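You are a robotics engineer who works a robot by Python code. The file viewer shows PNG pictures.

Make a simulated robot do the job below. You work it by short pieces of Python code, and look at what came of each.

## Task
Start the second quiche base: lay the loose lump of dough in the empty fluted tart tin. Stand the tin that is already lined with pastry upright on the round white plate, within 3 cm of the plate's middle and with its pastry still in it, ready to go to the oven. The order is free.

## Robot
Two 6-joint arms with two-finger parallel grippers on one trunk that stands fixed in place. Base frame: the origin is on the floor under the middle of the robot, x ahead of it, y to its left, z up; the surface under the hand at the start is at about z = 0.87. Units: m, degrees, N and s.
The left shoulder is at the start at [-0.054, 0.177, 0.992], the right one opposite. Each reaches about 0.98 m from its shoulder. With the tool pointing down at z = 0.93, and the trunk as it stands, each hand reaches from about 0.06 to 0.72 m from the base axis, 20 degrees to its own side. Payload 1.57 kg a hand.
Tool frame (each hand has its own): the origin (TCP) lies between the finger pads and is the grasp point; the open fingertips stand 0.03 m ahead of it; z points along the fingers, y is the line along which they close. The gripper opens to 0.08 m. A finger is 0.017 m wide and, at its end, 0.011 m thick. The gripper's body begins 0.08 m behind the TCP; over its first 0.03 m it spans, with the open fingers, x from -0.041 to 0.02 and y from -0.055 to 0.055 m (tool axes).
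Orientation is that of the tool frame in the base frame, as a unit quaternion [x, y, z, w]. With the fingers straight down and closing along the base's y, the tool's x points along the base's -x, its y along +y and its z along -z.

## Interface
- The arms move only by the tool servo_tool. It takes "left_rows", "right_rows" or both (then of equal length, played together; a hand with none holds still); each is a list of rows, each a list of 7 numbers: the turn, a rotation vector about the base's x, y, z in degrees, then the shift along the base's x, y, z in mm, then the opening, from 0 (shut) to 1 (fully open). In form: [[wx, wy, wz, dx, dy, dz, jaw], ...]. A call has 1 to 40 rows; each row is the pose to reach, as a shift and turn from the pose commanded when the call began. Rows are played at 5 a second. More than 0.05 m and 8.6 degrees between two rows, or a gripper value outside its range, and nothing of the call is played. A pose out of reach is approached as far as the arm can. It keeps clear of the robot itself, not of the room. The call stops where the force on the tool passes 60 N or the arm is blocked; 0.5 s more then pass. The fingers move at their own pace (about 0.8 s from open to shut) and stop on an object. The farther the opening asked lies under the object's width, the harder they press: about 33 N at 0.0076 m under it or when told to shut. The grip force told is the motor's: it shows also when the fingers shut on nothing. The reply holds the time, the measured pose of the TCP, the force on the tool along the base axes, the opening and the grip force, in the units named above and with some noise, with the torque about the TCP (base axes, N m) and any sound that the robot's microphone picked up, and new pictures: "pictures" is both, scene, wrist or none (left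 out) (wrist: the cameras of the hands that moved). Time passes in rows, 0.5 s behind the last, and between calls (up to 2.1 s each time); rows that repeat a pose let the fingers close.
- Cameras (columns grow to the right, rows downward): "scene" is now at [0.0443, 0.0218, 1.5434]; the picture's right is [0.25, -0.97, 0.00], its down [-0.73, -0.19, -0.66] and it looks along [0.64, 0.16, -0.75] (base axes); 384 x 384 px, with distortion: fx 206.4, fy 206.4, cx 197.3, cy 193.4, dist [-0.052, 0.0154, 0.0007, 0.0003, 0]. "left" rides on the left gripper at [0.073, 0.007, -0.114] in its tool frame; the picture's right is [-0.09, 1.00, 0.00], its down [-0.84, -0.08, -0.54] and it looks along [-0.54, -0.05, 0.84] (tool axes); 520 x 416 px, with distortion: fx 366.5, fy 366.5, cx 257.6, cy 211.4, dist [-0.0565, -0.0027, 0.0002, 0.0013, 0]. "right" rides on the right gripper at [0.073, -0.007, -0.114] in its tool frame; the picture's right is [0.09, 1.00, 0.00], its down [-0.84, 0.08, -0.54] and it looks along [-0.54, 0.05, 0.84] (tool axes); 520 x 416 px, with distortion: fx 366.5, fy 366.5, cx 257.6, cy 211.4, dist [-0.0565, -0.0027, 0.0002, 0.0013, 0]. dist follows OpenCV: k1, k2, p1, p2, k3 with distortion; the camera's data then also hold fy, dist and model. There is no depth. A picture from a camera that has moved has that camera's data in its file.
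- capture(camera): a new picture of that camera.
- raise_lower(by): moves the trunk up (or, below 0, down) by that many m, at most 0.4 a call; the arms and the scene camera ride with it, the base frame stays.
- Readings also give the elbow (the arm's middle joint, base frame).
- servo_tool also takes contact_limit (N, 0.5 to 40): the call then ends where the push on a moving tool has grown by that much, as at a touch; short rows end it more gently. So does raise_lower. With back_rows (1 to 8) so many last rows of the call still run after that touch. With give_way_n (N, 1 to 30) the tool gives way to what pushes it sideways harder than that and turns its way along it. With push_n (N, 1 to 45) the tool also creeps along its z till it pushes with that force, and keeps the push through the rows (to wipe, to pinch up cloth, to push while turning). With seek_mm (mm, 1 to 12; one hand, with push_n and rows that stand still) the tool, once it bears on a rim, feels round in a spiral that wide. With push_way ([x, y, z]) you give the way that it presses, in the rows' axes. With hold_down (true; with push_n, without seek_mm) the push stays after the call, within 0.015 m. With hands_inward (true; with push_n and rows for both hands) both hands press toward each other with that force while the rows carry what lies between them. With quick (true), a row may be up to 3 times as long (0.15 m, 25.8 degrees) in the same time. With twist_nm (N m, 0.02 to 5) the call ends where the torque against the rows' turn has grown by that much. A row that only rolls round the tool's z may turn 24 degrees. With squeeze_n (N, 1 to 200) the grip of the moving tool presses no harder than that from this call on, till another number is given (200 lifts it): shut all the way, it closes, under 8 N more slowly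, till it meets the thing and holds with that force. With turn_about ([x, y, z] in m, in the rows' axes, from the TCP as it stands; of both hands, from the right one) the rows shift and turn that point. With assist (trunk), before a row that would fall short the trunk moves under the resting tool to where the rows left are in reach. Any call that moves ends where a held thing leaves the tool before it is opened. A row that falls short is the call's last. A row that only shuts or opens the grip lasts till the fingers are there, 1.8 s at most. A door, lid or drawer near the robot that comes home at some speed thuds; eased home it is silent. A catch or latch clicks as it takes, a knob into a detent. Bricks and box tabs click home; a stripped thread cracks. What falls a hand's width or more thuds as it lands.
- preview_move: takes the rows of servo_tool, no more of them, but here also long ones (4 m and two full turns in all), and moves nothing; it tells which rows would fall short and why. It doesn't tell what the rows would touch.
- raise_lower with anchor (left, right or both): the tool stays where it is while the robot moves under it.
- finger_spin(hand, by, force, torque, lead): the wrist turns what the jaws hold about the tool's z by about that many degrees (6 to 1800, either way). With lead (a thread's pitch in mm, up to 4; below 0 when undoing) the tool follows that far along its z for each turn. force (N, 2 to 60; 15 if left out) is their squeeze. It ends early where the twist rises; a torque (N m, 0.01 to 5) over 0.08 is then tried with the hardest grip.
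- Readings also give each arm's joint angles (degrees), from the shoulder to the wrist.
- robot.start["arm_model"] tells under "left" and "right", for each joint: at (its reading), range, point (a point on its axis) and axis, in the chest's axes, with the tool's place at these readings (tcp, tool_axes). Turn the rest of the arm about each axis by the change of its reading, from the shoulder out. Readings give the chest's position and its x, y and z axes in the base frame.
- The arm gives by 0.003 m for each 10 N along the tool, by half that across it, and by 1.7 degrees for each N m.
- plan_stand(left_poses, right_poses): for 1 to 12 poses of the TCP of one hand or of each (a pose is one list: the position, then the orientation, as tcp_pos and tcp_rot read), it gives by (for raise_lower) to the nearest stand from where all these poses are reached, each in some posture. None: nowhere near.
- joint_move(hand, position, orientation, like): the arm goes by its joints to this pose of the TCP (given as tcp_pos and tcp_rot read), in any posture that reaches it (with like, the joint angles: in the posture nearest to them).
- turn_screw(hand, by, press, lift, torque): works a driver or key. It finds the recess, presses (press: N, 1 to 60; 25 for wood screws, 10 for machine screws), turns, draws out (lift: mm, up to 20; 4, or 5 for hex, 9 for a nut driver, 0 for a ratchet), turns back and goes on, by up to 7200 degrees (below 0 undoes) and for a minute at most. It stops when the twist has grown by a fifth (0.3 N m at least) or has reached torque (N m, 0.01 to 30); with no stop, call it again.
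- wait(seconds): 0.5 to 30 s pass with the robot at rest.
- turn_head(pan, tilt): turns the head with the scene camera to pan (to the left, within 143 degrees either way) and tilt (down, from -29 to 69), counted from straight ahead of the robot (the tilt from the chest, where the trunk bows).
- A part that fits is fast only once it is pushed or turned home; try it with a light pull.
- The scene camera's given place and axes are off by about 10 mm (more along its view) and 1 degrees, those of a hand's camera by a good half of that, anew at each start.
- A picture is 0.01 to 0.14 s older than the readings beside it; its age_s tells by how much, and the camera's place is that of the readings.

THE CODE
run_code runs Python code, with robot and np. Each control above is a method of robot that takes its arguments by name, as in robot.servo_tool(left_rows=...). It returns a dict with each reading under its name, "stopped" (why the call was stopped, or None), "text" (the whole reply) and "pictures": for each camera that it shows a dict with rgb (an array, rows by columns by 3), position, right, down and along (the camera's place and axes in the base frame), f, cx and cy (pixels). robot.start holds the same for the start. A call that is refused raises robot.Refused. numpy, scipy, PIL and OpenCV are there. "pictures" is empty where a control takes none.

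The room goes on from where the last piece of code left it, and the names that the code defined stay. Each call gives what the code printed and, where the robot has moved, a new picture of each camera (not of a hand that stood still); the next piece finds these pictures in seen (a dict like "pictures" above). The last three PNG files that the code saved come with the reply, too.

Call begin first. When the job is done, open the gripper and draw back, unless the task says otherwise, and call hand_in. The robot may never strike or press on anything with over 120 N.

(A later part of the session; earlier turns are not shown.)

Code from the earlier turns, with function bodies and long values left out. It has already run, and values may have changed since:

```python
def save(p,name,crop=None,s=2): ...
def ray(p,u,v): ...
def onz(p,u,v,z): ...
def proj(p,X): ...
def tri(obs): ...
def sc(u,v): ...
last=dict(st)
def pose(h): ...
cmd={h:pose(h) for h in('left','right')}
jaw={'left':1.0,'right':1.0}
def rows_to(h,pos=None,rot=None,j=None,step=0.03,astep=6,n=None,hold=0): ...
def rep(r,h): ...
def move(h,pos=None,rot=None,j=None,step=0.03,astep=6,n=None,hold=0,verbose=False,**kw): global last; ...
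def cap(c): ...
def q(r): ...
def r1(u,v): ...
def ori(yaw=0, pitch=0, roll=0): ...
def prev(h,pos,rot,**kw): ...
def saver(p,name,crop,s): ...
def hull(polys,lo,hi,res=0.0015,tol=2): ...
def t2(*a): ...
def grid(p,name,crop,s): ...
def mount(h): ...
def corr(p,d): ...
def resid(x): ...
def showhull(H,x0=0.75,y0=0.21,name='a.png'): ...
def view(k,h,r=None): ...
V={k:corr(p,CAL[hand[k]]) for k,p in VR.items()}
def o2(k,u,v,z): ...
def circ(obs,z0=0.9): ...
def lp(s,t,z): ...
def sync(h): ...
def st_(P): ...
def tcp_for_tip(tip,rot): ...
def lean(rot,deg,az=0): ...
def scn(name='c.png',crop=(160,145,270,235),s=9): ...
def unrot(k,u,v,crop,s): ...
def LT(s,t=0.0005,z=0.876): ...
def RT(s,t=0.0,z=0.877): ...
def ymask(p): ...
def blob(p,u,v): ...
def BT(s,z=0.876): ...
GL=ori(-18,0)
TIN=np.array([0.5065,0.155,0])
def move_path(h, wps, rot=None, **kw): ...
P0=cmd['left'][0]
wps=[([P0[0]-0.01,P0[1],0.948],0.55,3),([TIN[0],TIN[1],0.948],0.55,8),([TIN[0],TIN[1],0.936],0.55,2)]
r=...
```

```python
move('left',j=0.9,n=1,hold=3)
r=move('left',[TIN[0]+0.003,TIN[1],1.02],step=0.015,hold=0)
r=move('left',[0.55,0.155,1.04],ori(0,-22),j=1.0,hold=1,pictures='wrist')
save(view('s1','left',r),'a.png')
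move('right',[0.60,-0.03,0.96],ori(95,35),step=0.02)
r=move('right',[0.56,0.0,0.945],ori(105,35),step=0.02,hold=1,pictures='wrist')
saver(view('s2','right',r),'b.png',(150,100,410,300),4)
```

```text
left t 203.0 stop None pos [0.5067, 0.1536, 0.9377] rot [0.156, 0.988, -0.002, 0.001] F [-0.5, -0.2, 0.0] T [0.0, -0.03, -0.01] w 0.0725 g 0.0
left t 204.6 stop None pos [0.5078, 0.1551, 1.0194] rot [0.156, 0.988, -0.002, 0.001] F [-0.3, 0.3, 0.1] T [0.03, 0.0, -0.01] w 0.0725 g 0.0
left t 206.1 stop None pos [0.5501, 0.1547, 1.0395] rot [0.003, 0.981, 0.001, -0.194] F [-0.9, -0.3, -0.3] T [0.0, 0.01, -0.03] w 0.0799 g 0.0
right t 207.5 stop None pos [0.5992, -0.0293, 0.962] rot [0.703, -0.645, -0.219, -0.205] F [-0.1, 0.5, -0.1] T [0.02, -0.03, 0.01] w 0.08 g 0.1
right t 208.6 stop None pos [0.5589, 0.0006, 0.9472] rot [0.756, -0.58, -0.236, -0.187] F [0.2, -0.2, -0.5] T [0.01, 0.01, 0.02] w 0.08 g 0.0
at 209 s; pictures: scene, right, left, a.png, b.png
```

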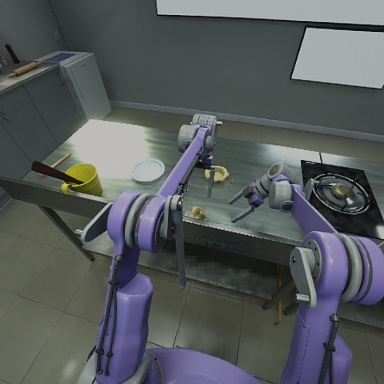

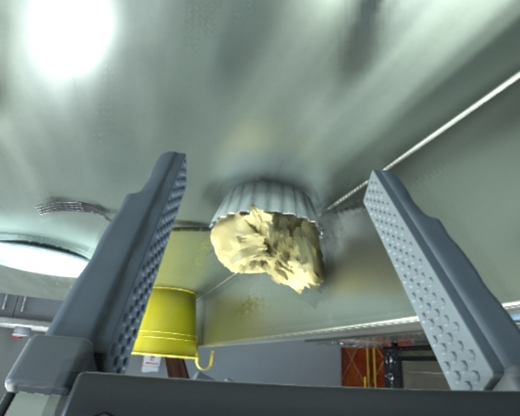

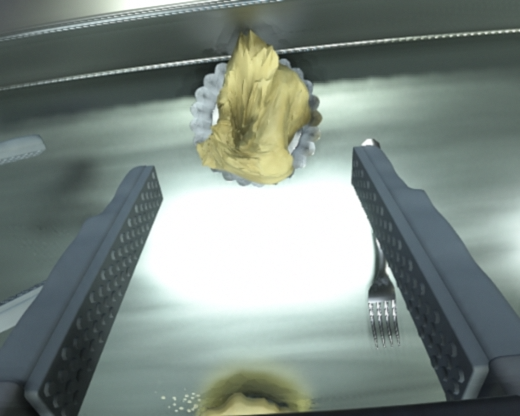

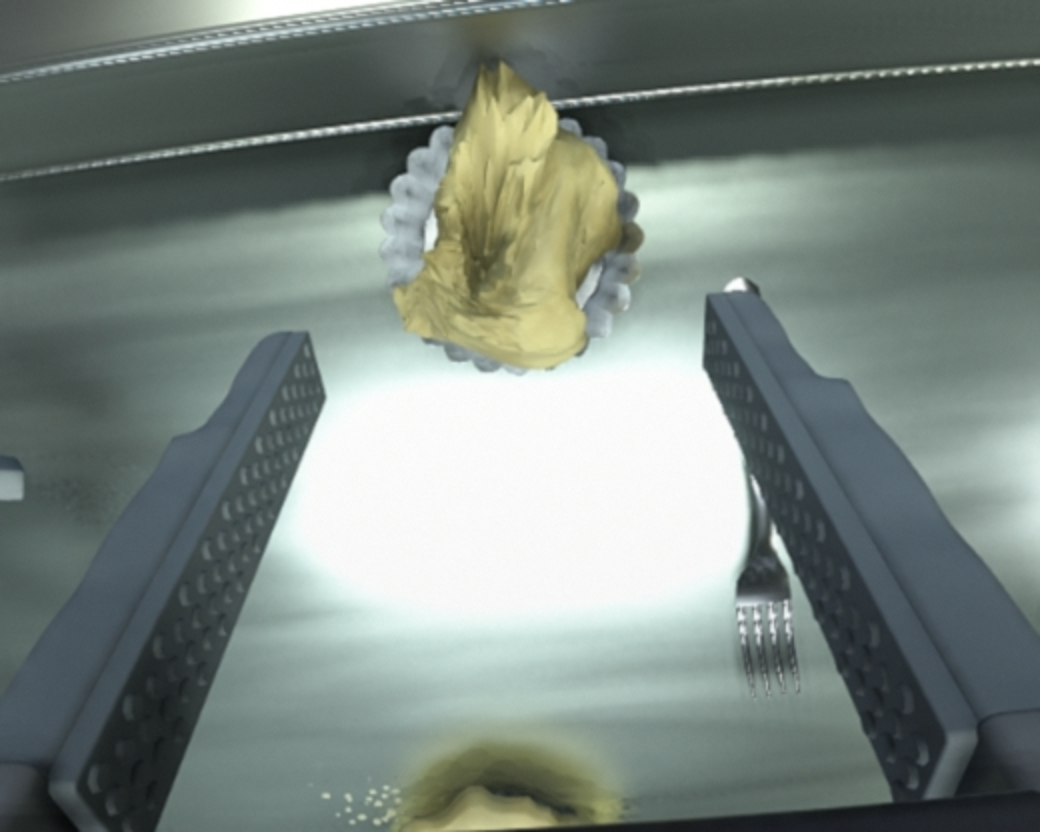

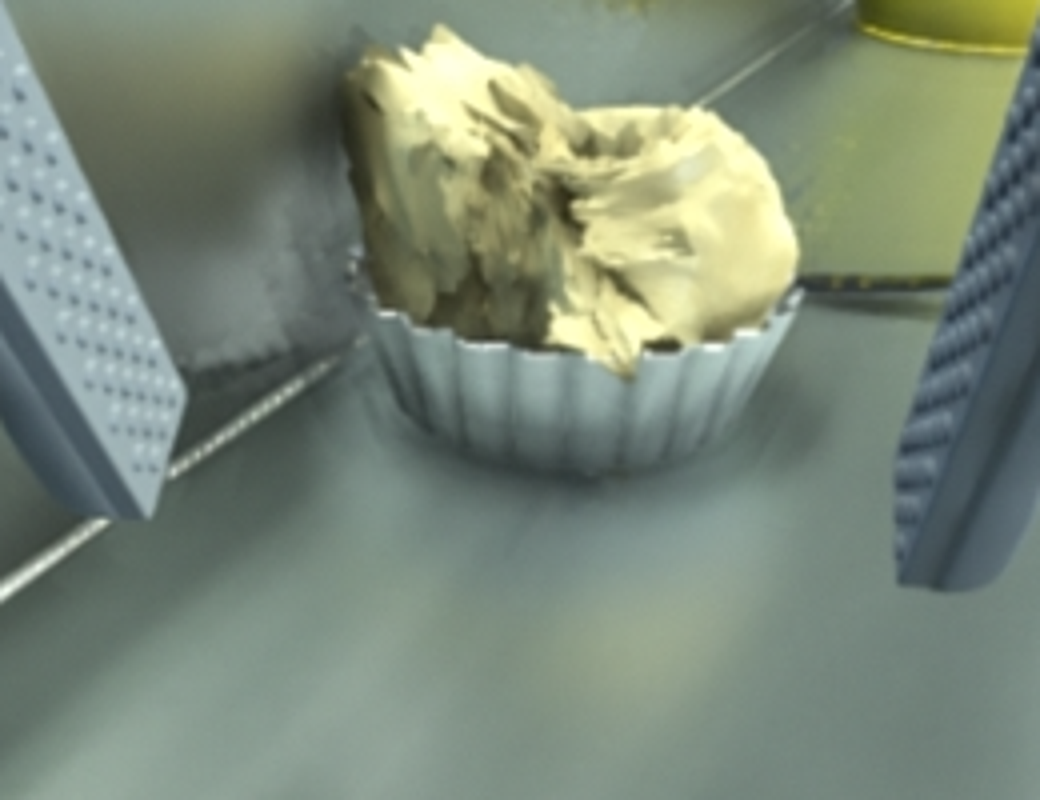

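```python
cr=(150,100,410,300)
print('peak',t2(('s1',545,92),unrot('s2',440,28,cr,4)),t2(('s1',495,62),unrot('s2',358,55,cr,4)))
print('corner',t2(('s1',408,330),unrot('s2',630,378,cr,4)))
print('rim',circ([('s1',379,250),('s1',644,240),('s1',515,375),('s1',392,185),('s1',628,305),('s1',440,127),('s1',570,119),unrot('s2',803,292,cr,4),unrot('s2',480,345,cr,4),unrot('s2',700,347,cr,4),unrot('s2',385,312,cr,4)]))
pl={k:(blob(V[k],*uv)*2).tolist() for k,uv in (('s1',(260,130)),('s2',(265,245)))}
pl['s2']=[unrot('s2',u,v,cr,4)[1:] for u,v in [(345,80),(375,45),(440,25),(490,62),(535,68),(575,110),(700,108),(760,160),(798,250),(790,300),(720,440),(600,480),(420,420),(365,270)]]
H2=hull(pl,(0.44,0.09,0.874),(0.58,0.22,0.97),tol=1); showhull(H2,x0=0.61,y0=0.26)
```

```text
peak (array([0.4707, 0.1695, 0.9407]), [0.0008, 0.0008]) (array([0.459 , 0.1557, 0.9358]), [0.0004, 0.0004])
corner (array([0.5367, 0.1125, 0.8946]), [0.0004, 0.0004])
rim (array([0.5099, 0.1535, 0.8984, 0.0472]), np.float64(0.00044894880253735234))
[0.44  0.105 0.874] [0.554 0.219 0.946] [0.5072 0.1538 0.9029]
0.874 [0.4565 0.1095] [0.5495 0.195 ] min [ 0.072 65.   ] max [  0.099 -20.   ]
0.88 [0.455  0.1065] [0.551  0.1935] min [ 0.075 60.   ] max [  0.101 -35.   ]
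0.886 [0.455  0.1065] [0.5525 0.1935] min [ 0.073 60.   ] max [  0.1 -10. ]
0.892 [0.455 0.108] [0.554 0.192] min [ 0.072 60.   ] max [  0.1 -10. ]
0.898 [0.455  0.1095] [0.554 0.192] min [ 0.071 60.   ] max [ 0.099 -5.   ]
0.904 [0.455 0.111] [0.554  0.1905] min [ 0.069 60.   ] max [0.099 0.   ]
0.91 [0.455  0.1125] [0.5525 0.1905] min [ 0.068 65.   ] max [0.098 5.   ]
0.916 [0.44   0.1125] [0.551 0.219] min [ 0.066 65.   ] max [  0.14 -45.  ]
0.922 [0.44  0.114] [0.5495 0.219 ] min [ 0.063 60.   ] max [  0.139 -45.   ]
0.928 [0.44   0.1155] [0.548 0.219] min [ 0.058 60.   ] max [  0.138 -45.   ]
0.934 [0.4595 0.117 ] [0.5435 0.1755] min [ 0.043 65.   ] max [  0.086 -10.   ]
at 209 s; pictures: a.png
```

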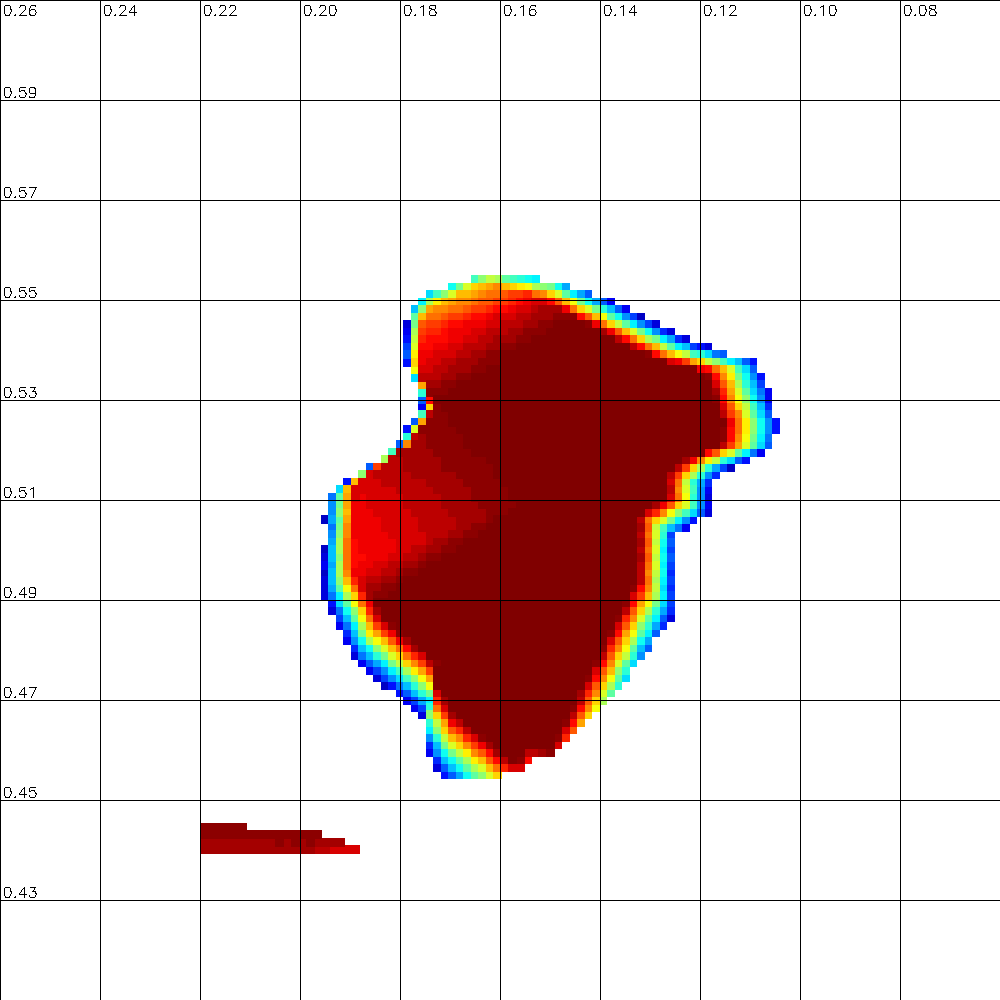

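```python
GL=ori(0,0)
move('left',[0.475,0.158,1.00],GL,j=0.62,hold=3)
r=move('left',[0.4735,0.158,0.944],GL,step=0.005,contact_limit=4)
move('left',j=0.30,n=1,hold=2)
r=move('left',[0.492,0.156,0.941],GL,step=0.003,hold=3,contact_limit=6)
saver(view('s3','right'),'c.png',(150,100,410,300),4)
move('left',j=0.62,n=1,hold=2)
move('left',[0.495,0.156,1.01],GL,step=0.015)
r=move('left',[0.55,0.155,1.04],ori(0,-22),j=1.0,hold=1,pictures='wrist')
save(view('s1','left',r),'a.png',(150,10,370,210),4.5)
saver(view('s2','right'),'b.png',(150,100,410,300),4)
```

```text
left t 210.5 stop None pos [0.4734, 0.1585, 0.9993] rot [0.0, 1.0, -0.001, 0.0] F [0.8, 0.3, 0.1] T [0.0, -0.02, -0.03] w 0.0557 g 0.1
left t 213.4 stop None pos [0.4721, 0.1579, 0.9441] rot [0.0, 1.0, -0.001, 0.001] F [0.5, 0.7, -0.6] T [-0.01, 0.0, 0.03] w 0.0497 g 0.0
!! deviates [-0.0004 -0.0013 -0.0001]
left t 216.2 stop stopped in row 2 (left hand): the held thing left the tool; the commanded pose is now the measured one pos [0.4731, 0.1567, 0.9439] rot [0.001, 1.0, 0.0, -0.001] F [-0.7, -0.6, 0.1] T [-0.05, -0.02, 0.01] w 0.0238 g 2.7
clock: 216.2
left_tcp_pos: [0.4731, 0.1567, 0.9439]
left_tcp_rot: [0.001, 1.0, 0.0, -0.001]
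left_contact_force: [-0.7, -0.6, 0.1]
left_mean force: [-0.4, -0.09, 0.02]
left_wrist_torque: [-0.05, -0.02, 0.01]
left_grip_width: 0.0238
left_grasp_force: 2.7
left_joint angles: [-2.2, 19.7, 0.0, 121.7, -0.1, 85.8, 2.1]
left_elbow: [0.12, 0.1706, 1.3564]
right_tcp_pos: [0.5589, 0.0006, 0.9473]
right_tcp_rot: [0.757, -0.58, -0.237, -0.187]
right_contact_force: [-0.5, 0.5, -0.6]
right_mean force: [-0.08, -0.15, -0.11]
right_wrist_torque: [-0.03, -0.01, -0.02]
right_grip_width: 0.08
right_grasp_force: 0.1
right_joint angles: [-5.2, 39.8, 0.0, 115.1, 34.2, 91.5, -100.7]
right_elbow: [0.2166, -0.1571, 1.2895]
left joints allow a turn about the tool's z of: [170.0, -170.0]
trunk travel left (down, up): [-0.323, 0.004]
chest position: [-0.0513, 0.0007, 1.0477]
chest axes: [[0.9971, 0.0, -0.0758], [0.0, 1.0, 0.0001], [0.0758, -0.0001, 0.9971]]
head pan, tilt: [14.3, 48.7]
stopped in row 2 (left hand): the held thing left the tool; the commanded pose is now the measured one
left t 218.4 stop None pos [0.491, 0.1569, 0.9415] rot [0.001, 1.0, -0.001, -0.001] F [-0.9, -0.2, 1.0] T [-0.06, 0.0, -0.01] w 0.0239 g 1.6
left t 219.6 stop None pos [0.4909, 0.1569, 0.9415] rot [0.001, 1.0, -0.001, -0.001] F [-0.2, 0.3, 0.2] T [-0.04, 0.0, -0.04] w 0.0495 g 0.1
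left t 221.0 stop None pos [0.4931, 0.1561, 1.0101] rot [0.001, 1.0, -0.001, -0.001] F [0.2, 0.4, -0.2] T [-0.02, 0.02, 0.0] w 0.0495 g 0.1
left t 222.4 stop None pos [0.5488, 0.1566, 1.0404] rot [0.001, 0.982, 0.001, -0.191] F [-1.0, -0.5, -0.4] T [-0.03, 0.0, 0.02] w 0.0802 g 0.0
at 222 s; pictures: scene, c.png, a.png, b.png
```

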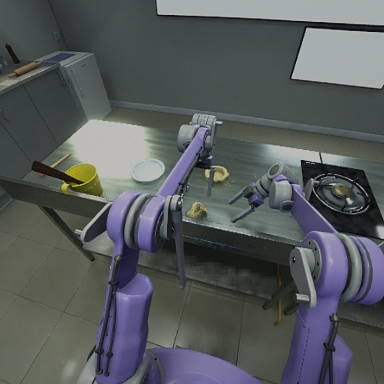

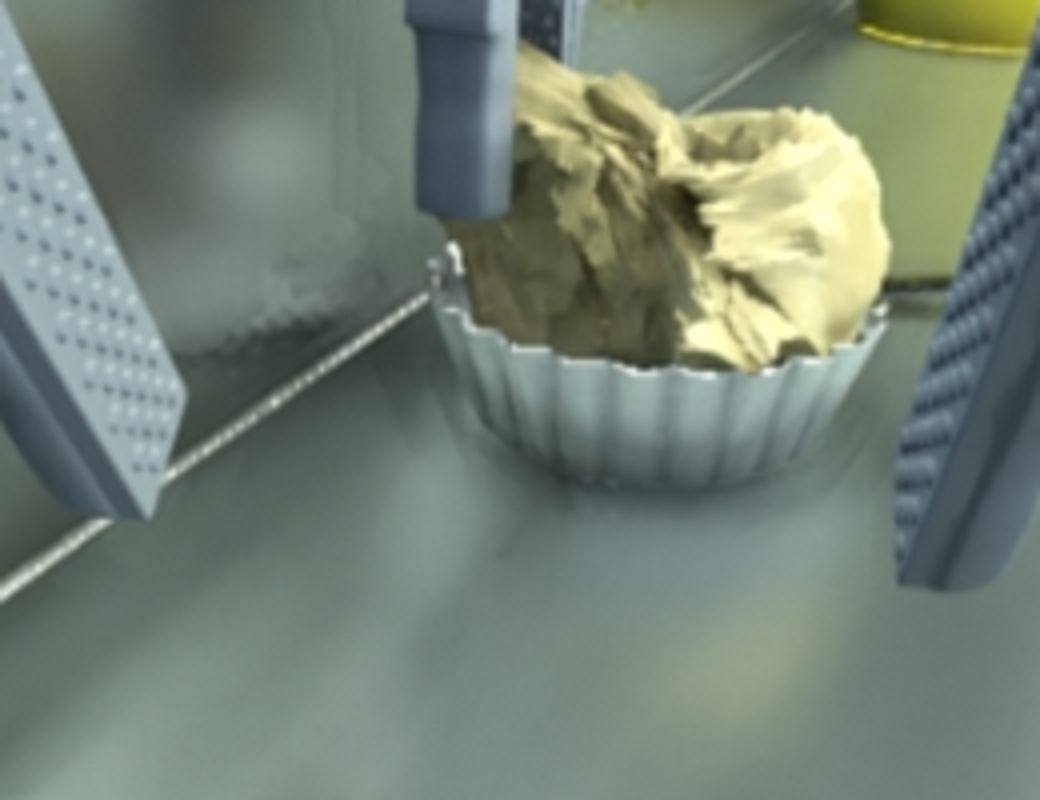

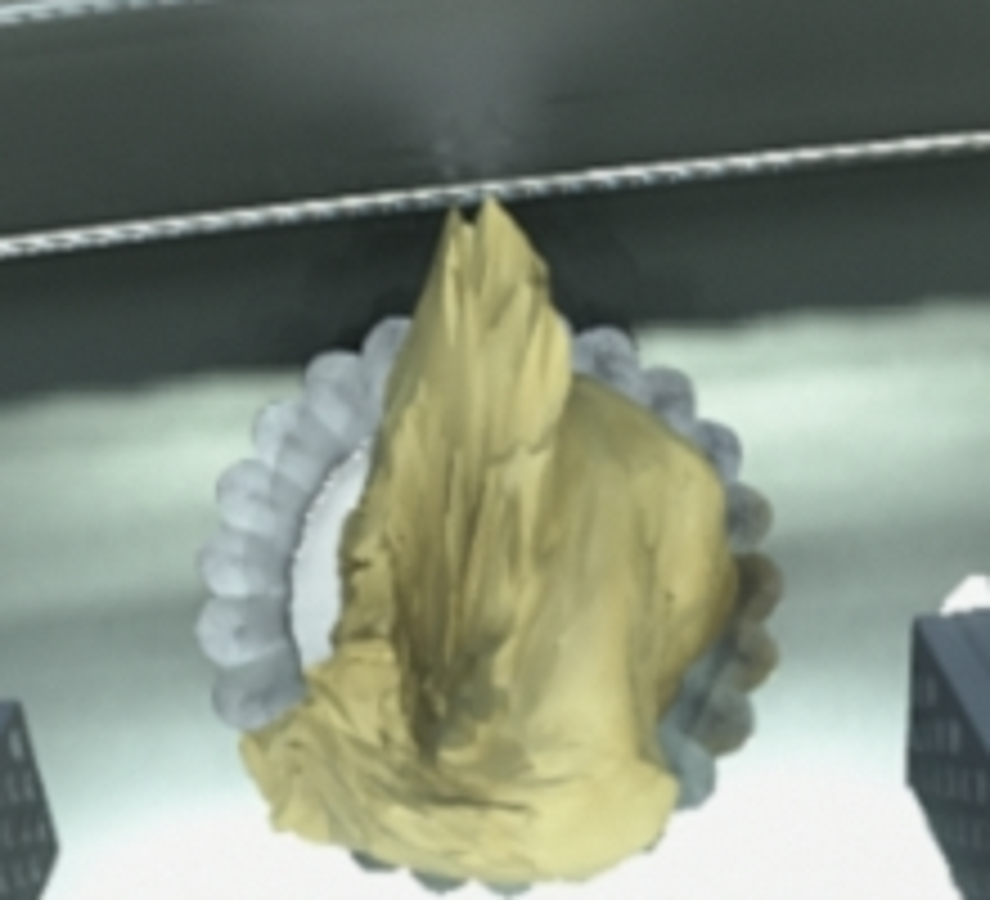

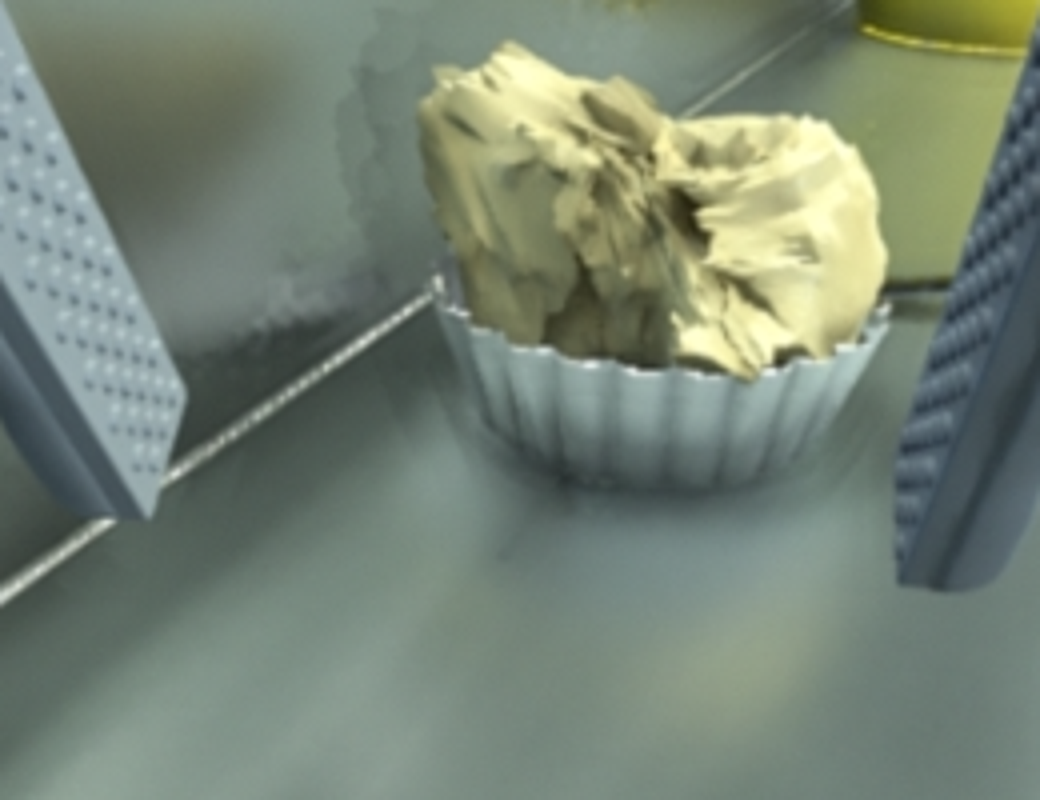

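```python
def a1(u,v): return ('s1',2*(150+u/4.5),2*(10+v/4.5))
tc,e=circ([a1(195,575),a1(783,590),a1(505,897),a1(255,425),a1(750,735),a1(385,320),a1(615,327),a1(735,435),a1(215,700),unrot('s2',888,312,cr,4),unrot('s2',620,365,cr,4),unrot('s2',800,360,cr,4),unrot('s2',470,325,cr,4)]); print(tc,e)
GL=ori(-90,0)
move('left',[tc[0]-0.004,tc[1]+0.001,1.0],GL,j=0.2,hold=3,squeeze_n=200)
r=move('left',[tc[0]-0.004,tc[1]+0.001,0.965],GL,step=0.006,contact_limit=4)
r=move('left',[tc[0]-0.004,tc[1]+0.001,0.936],GL,step=0.003,hold=4,contact_limit=9)
saver(view('s3','right'),'c.png',(150,100,410,300),4)
move('left',[tc[0]-0.004,tc[1]+0.001,1.01],GL,step=0.01)
r=move('left',[0.56,0.155,1.04],ori(0,-22),j=1.0,hold=1,pictures='wrist')
save(view('s1','left',r),'a.png',(150,10,370,210),4.5)
saver(view('s2','right'),'b.png',(150,100,410,300),4)
```

```text
[0.5279 0.1558 0.8984 0.0468] 0.00030035421579089613
left t 226.3 stop None pos [0.5233, 0.1577, 0.9998] rot [0.706, 0.708, 0.003, 0.001] F [-1.2, -0.1, -0.6] T [0.0, 0.0, 0.0] w 0.0156 g 0.1
left t 228.1 stop None pos [0.5242, 0.1584, 0.9639] rot [0.706, 0.708, 0.003, 0.001] F [0.8, -0.2, -0.2] T [-0.04, -0.02, -0.01] w 0.0156 g 0.1
!! deviates [-0.0017  0.0006  0.009 ]
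left t 230.6 stop stopped in row 10 (left hand): the force on the tool changed by as much as was asked; the commanded pose now lies on the row's line, as far along as the tool got pos [0.5222, 0.1574, 0.945] rot [0.706, 0.708, 0.003, 0.0] F [-0.5, 0.4, 3.4] T [-0.02, 0.03, 0.01] w 0.0156 g 0.1
clock: 230.6
left_tcp_pos: [0.5222, 0.1574, 0.945]
left_tcp_rot: [0.706, 0.708, 0.003, 0.0]
left_contact_force: [-0.5, 0.4, 3.4]
left_wrist_torque: [-0.02, 0.03, 0.01]
left_grip_width: 0.0156
left_grasp_force: 0.1
left_joint angles: [-2.1, 26.4, 0.0, 117.3, -0.3, 85.4, -87.7]
left_elbow: [0.1516, 0.1721, 1.3392]
right_tcp_pos: [0.5588, 0.0006, 0.9474]
right_tcp_rot: [0.757, -0.58, -0.237, -0.187]
right_contact_force: [0.9, -0.3, 0.7]
right_wrist_torque: [0.0, 0.01, 0.0]
right_grip_width: 0.08
right_grasp_force: 0.1
right_joint angles: [-5.2, 39.8, 0.0, 115.1, 34.2, 91.5, -100.7]
right_elbow: [0.2149, -0.1562, 1.2897]
left joints allow a turn about the tool's z of: [80.0, -260.0]
trunk travel left (down, up): [-0.323, 0.004]
chest position: [-0.0516, 0.0007, 1.0476]
chest axes: [[0.9971, 0.0, -0.0758], [0.0, 1.0, 0.0001], [0.0758, -0.0001, 0.9971]]
head pan, tilt: [14.3, 48.7]
stopped in row 10 (left hand): the force on the tool changed by as much as was asked; the commanded pose now lies on the row's line, as far along as the tool got
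left t 232.4 stop None pos [0.5258, 0.1574, 1.0102] rot [0.708, 0.706, 0.0, 0.0] F [0.3, -0.3, -0.4] T [-0.01, 0.0, -0.04] w 0.0156 g 0.0
left t 235.9 stop None pos [0.5622, 0.1559, 1.0387] rot [-0.001, 0.981, -0.001, -0.192] F [-0.6, 0.3, -0.3] T [0.03, -0.02, 0.02] w 0.0797 g 0.0
at 236 s; pictures: scene, left, c.png, a.png, b.png
```

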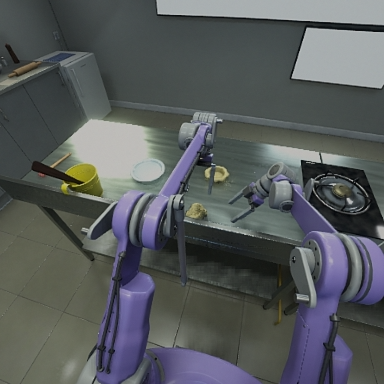

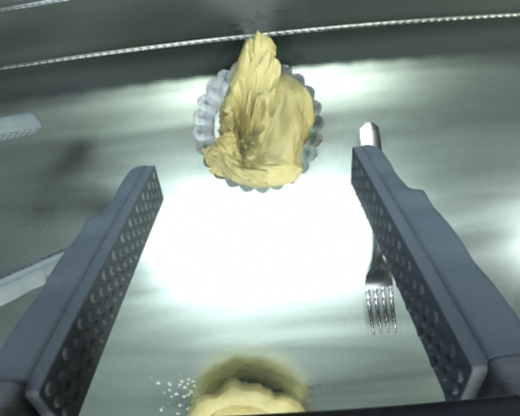

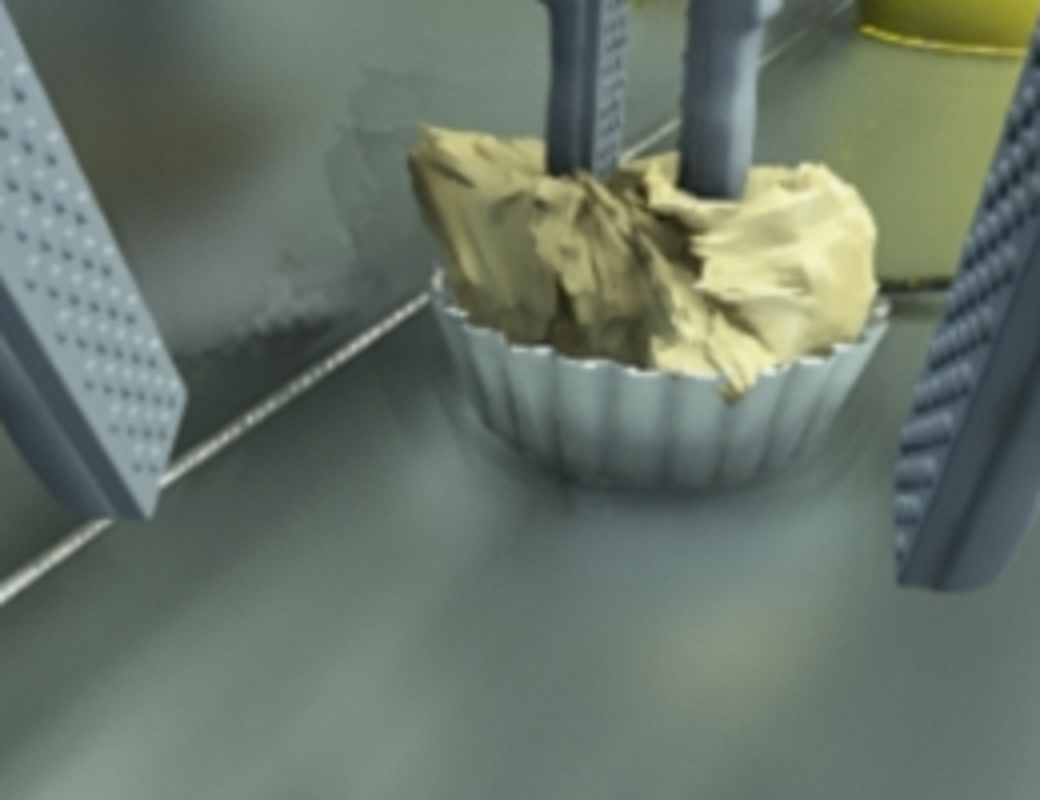

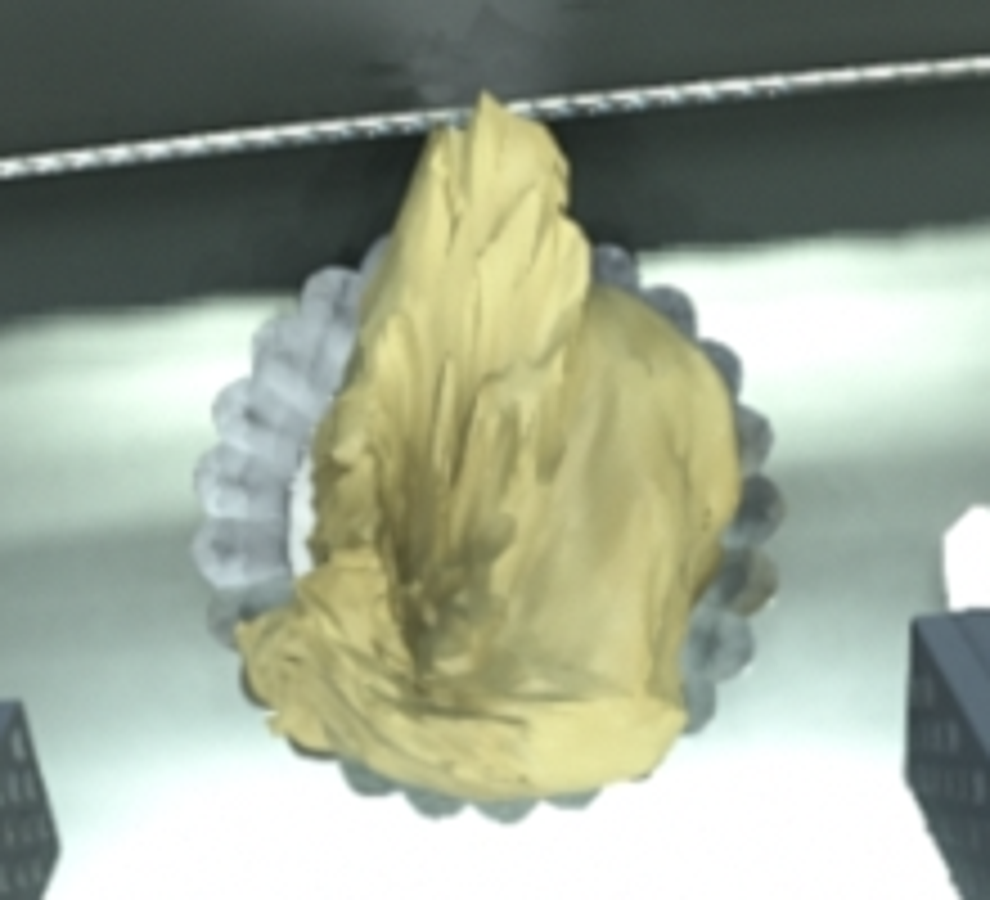

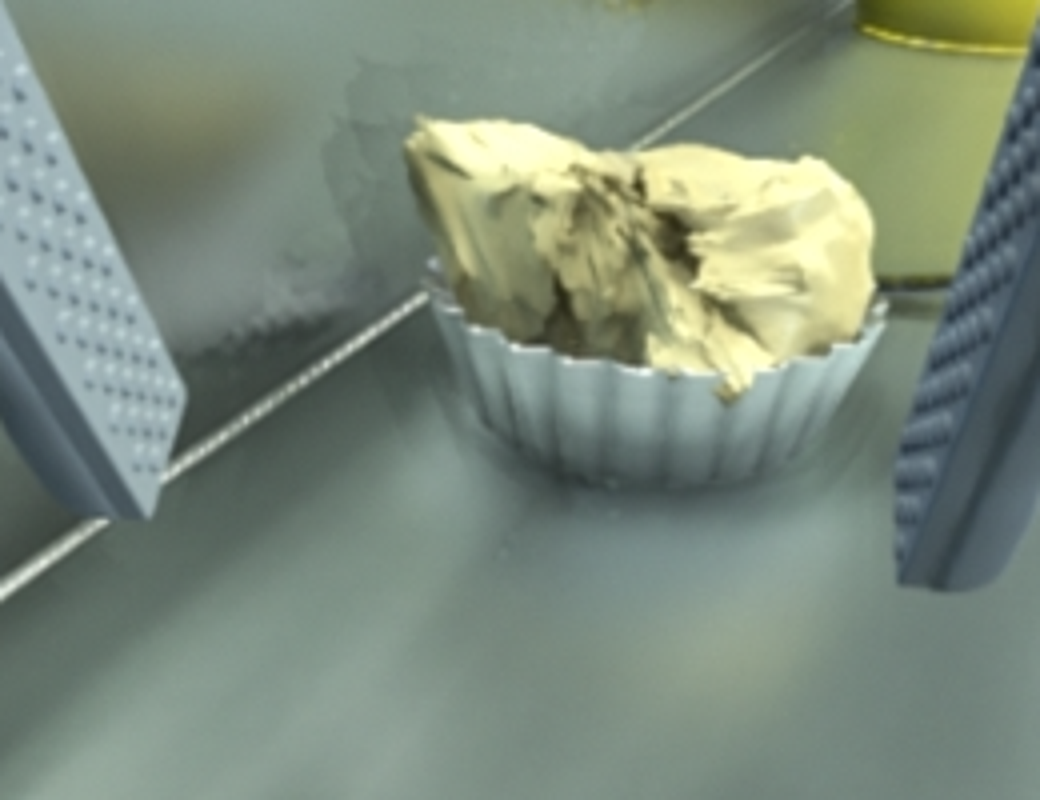

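```python
def pin(az,pitch): return lean(ori(az-90,0),pitch,az)
print(pin(0,23).as_matrix().T)
move('right',[0.62,-0.04,0.97],ori(80,35),step=0.02)
r=move('right',[0.735,-0.035,0.925],ori(75,48),step=0.02,hold=1,pictures='wrist')
saver(view('t0','right',r),'c.png',(170,90,400,260),4.5)
r=move('left',[0.745,0.10,0.99],pin(0,28),hold=2,pictures='wrist')
save(view('t1','left',r),'a.png')
r=move('left',[0.745,0.135,0.965],pin(0,28),hold=2,pictures='wrist')
save(view('t2','left',r),'b.png')
```

```text
[[-0.      1.     -0.    ]
 [ 0.9205  0.      0.3907]
 [ 0.3907 -0.     -0.9205]]
right t 237.3 stop None pos [0.6198, -0.0397, 0.9725] rot [-0.613, 0.73, 0.191, 0.233] F [-0.2, -0.8, 0.3] T [0.0, 0.0, 0.01] w 0.08 g 0.0
right t 239.3 stop None pos [0.7337, -0.0341, 0.9281] rot [-0.557, 0.724, 0.245, 0.325] F [-0.1, 0.9, -0.1] T [0.01, -0.01, -0.02] w 0.08 g 0.0
left t 243.2 stop None pos [0.7455, 0.1009, 0.9904] rot [0.687, 0.686, 0.168, 0.171] F [0.6, -0.1, 0.7] T [-0.01, -0.01, 0.0] w 0.0797 g 0.1
left t 244.1 stop None pos [0.7458, 0.1369, 0.9655] rot [0.686, 0.686, 0.168, 0.172] F [0.0, 0.0, 0.8] T [0.02, 0.02, 0.01] w 0.0797 g 0.1
at 244 s; pictures: scene, right, left, c.png, a.png, b.png
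```

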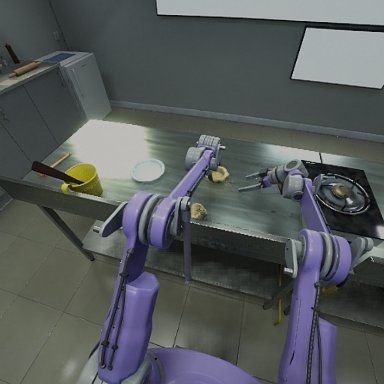

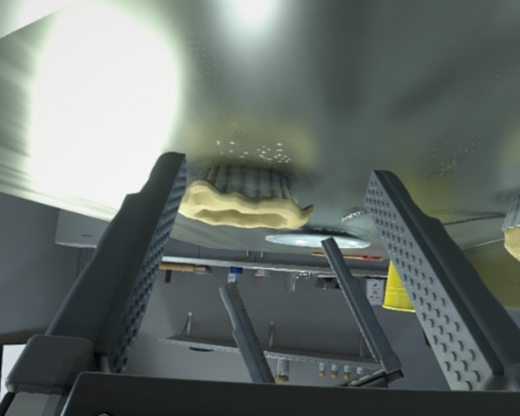

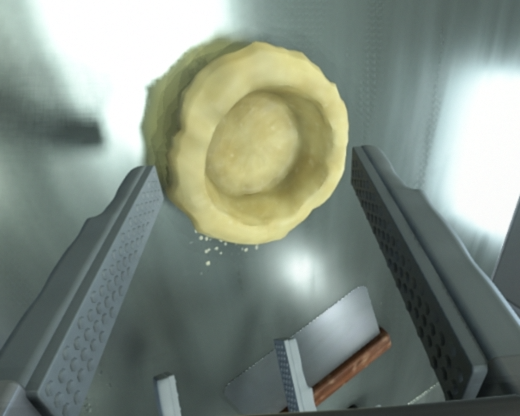

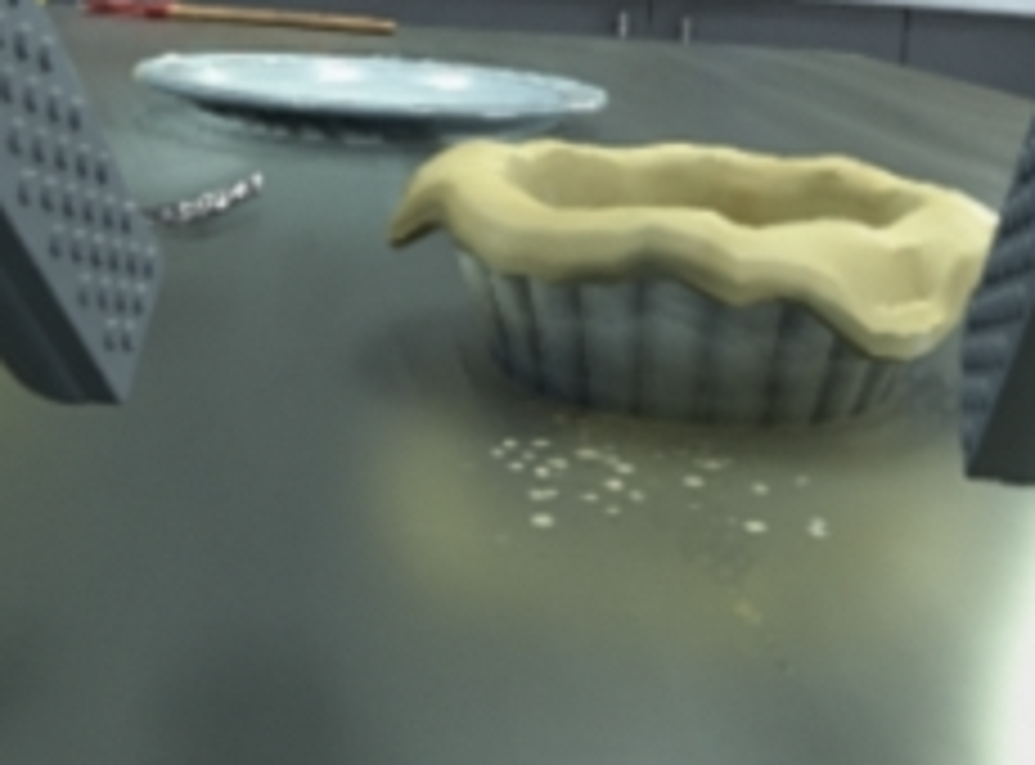

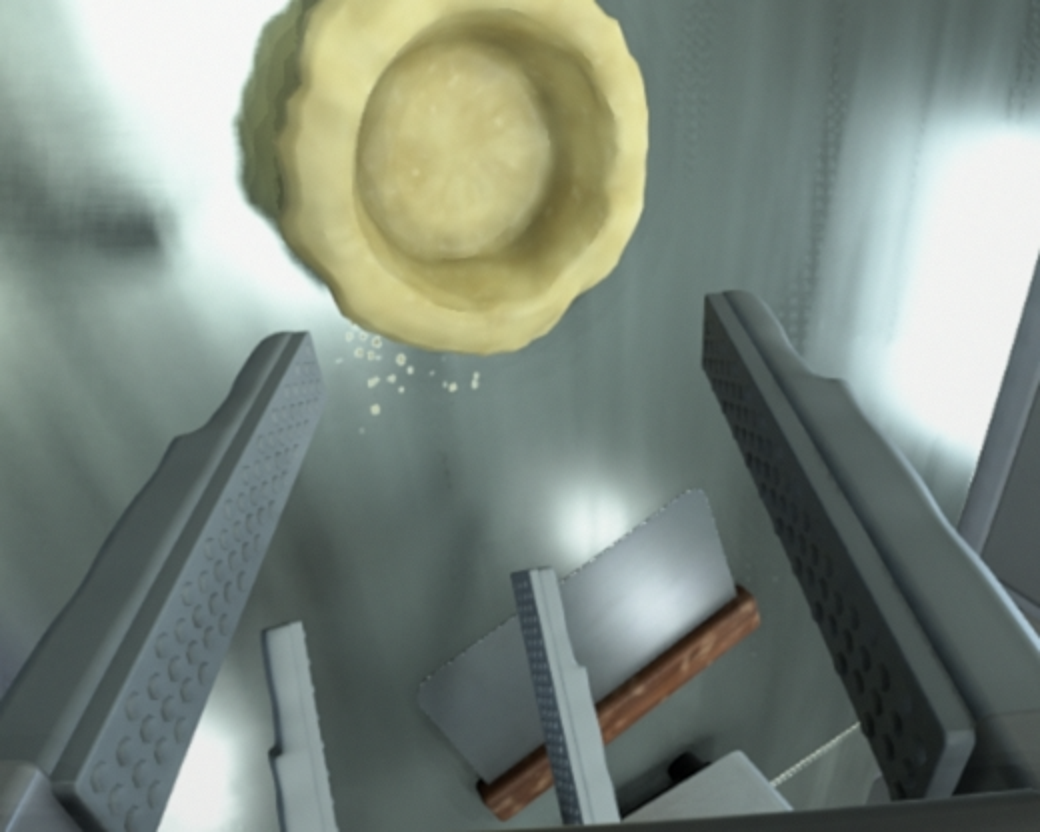

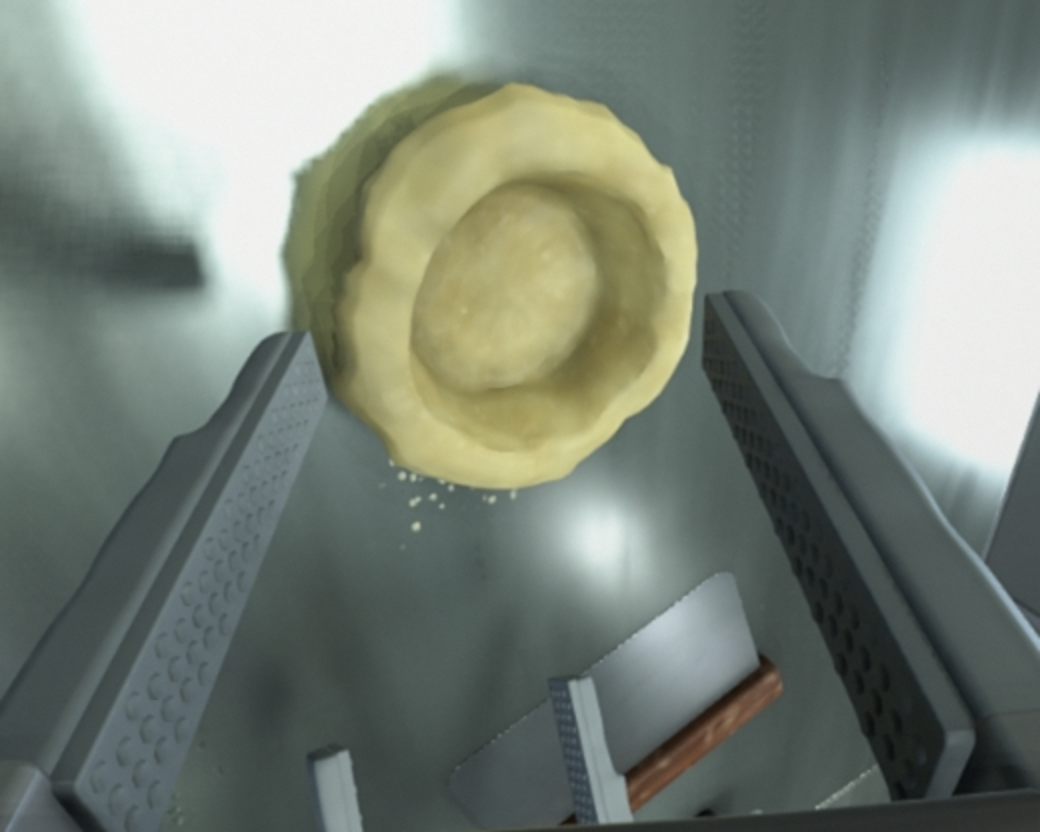

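```python
print('floor',circ([('t1',551,150),('t1',460,259),('t1',520,232),('t1',460,40),('t1',525,72),('t1',395,240),('t2',597,270),('t2',500,388),('t2',570,345),('t2',560,195),('h',1038,50),('h',940,157),('h',1010,125),('g',965,181),('a',560,690),('b',570,680),('b',622,640),('b',502,650),('r1',620,673),('r1',535,630)],0.878))
print('inner',circ([('t1',356,170),('t1',617,150),('t1',490,312),('t1',490,10),('t1',385,65),('t1',400,275),('t1',585,250),('t2',411,330),('t2',665,280),('t2',520,450),('t2',550,172),('t2',460,215),('t2',635,375),('b',482,685),('b',655,665),('b',565,620),('b',570,730),('c',455,432),('c',640,415),('c',545,388),('r1',505,675),('r1',758,645),('r1',630,581),('r1',615,750)],0.90))
cr2=(170,90,400,260)
for k,u,v in [unrot('t0',500,365,cr2,4.5),unrot('t0',560,398,cr2,4.5),unrot('t0',700,420,cr2,4.5),unrot('t0',820,420,cr2,4.5),unrot('t0',890,400,cr2,4.5),unrot('f',420,320,cr2,4.5),unrot('f',590,358,cr2,4.5),unrot('f',760,335,cr2,4.5),('c',490,322),('c',545,308),('c',605,318)]:
    print(k,o2(k,u,v,0.8705))
LC=np.array([0.795,0.120])
for z in (0.890,0.895):
  for k,pts in (('t2',[(510,84),(450,107),(400,140),(368,185),(360,255),(342,300),(340,390),(375,430),(398,464),(460,485),(520,488)]),('t1',[(305,15),(300,85),(285,110),(278,150),(280,230),(320,280),(345,315),(400,345)])):
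    P=np.array([o2(k,u,v,z)[:2]-LC for u,v in pts]); print(z,k,[(int(np.degrees(np.arctan2(p[1],p[0]))%360),round(float(np.linalg.norm(p)),4)) for p in P])
print('near tip',t2(unrot('t0',392,243,cr2,4.5),('c',528,336),('b',547,570),('a',510,614)))
saver(V['c'],'a.png',(195,140,355,250),6.5)
```

```text
floor (array([0.7896, 0.121 , 0.8794, 0.0312]), np.float64(0.0012747205994865245))
inner (array([0.7893, 0.1218, 0.904 , 0.0394]), np.float64(0.000984399591957529))
t0 [0.7518 0.1169 0.8705]
t0 [0.7598 0.0967 0.8705]
t0 [0.7814 0.0853 0.8705]
t0 [0.8023 0.086  0.8705]
t0 [0.8191 0.0983 0.8705]
f [0.7512 0.1181 0.8705]
f [0.7704 0.0873 0.8705]
f [0.8079 0.0885 0.8705]
c [0.7504 0.1032 0.8705]
c [0.7444 0.1258 0.8705]
c [0.7551 0.1498 0.8705]
0.89 t2 [(94, 0.0597), (110, 0.0607), (123, 0.0625), (135, 0.0622), (150, 0.057), (162, 0.0595), (185, 0.0631), (200, 0.0603), (213, 0.0628), (235, 0.0614), (256, 0.0628)]
0.89 t1 [(134, 0.0627), (148, 0.0571), (155, 0.0592), (164, 0.06), (183, 0.0627), (199, 0.059), (211, 0.0602), (231, 0.0592)]
0.895 t2 [(96, 0.0607), (111, 0.0623), (124, 0.0643), (135, 0.0641), (149, 0.0589), (160, 0.0611), (182, 0.0638), (197, 0.0602), (210, 0.0619), (231, 0.0592), (253, 0.0593)]
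0.895 t1 [(134, 0.0636), (148, 0.0583), (154, 0.0604), (163, 0.0611), (182, 0.0633), (197, 0.0593), (209, 0.06), (228, 0.0582)]
near tip (array([0.7317, 0.118 , 0.8918]), [0.0002, 0.0007, 0.0013, 0.0009])
at 244 s; pictures: a.png
```

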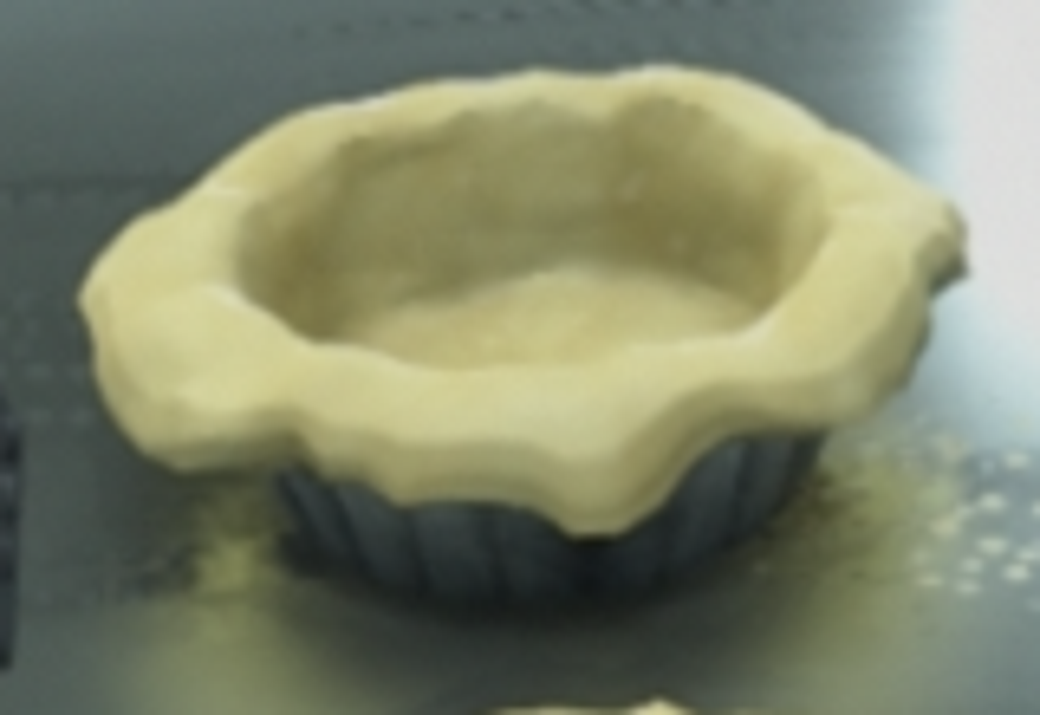

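```python
LC=np.array([0.7895,0.1215,0]); AZ=21; PITCH=23
GP=pin(AZ,PITCH); outd=-np.array([np.cos(np.radians(AZ)),np.sin(np.radians(AZ)),0])
tipP=LC+outd*0.0412+[0,0,0.885]
PP=tcp_for_tip(tipP,GP); zt=GP.apply([0,0,1]); yt=GP.apply([0,1,0])
print(PP,zt,yt)
PL=np.array([0.7435,0.4727,0])
move('left',PP-zt*0.05,GP,j=0.45,hold=2)
sync('left')
prev('left',PP+PL-LC+[0,0,0.04],GP); prev('left',PP+PL-LC,GP)
r=move('left',PP-zt*0.022,GP,step=0.005,hold=1,contact_limit=3,pictures='wrist')
save(view('u1','left',r),'a.png')
saver(view('u2','right'),'b.png',(170,130,370,280),5)
```

```text
[0.7401 0.1025 0.9126] [ 0.3648  0.14   -0.9205] [0.8594 0.3299 0.3907]
left t 245.6 stop None pos [0.7228, 0.0962, 0.9587] rot [0.557, 0.806, 0.163, 0.114] F [-0.1, 0.5, -1.1] T [-0.02, -0.02, -0.01] w 0.0354 g 0.0
left t 246.2 stop None pos [0.7228, 0.0965, 0.9588] rot [0.557, 0.806, 0.163, 0.114] F [-0.2, -0.6, 0.0] T [-0.02, -0.04, -0.01] w 0.0354 g 0.0
every row is in reach
every row is in reach
left t 247.7 stop None pos [0.7331, 0.0984, 0.9318] rot [0.554, 0.808, 0.164, 0.113] F [0.6, 0.1, -0.4] T [-0.01, -0.01, -0.01] w 0.0354 g 0.1
at 248 s; pictures: scene, left, a.png, b.png
```

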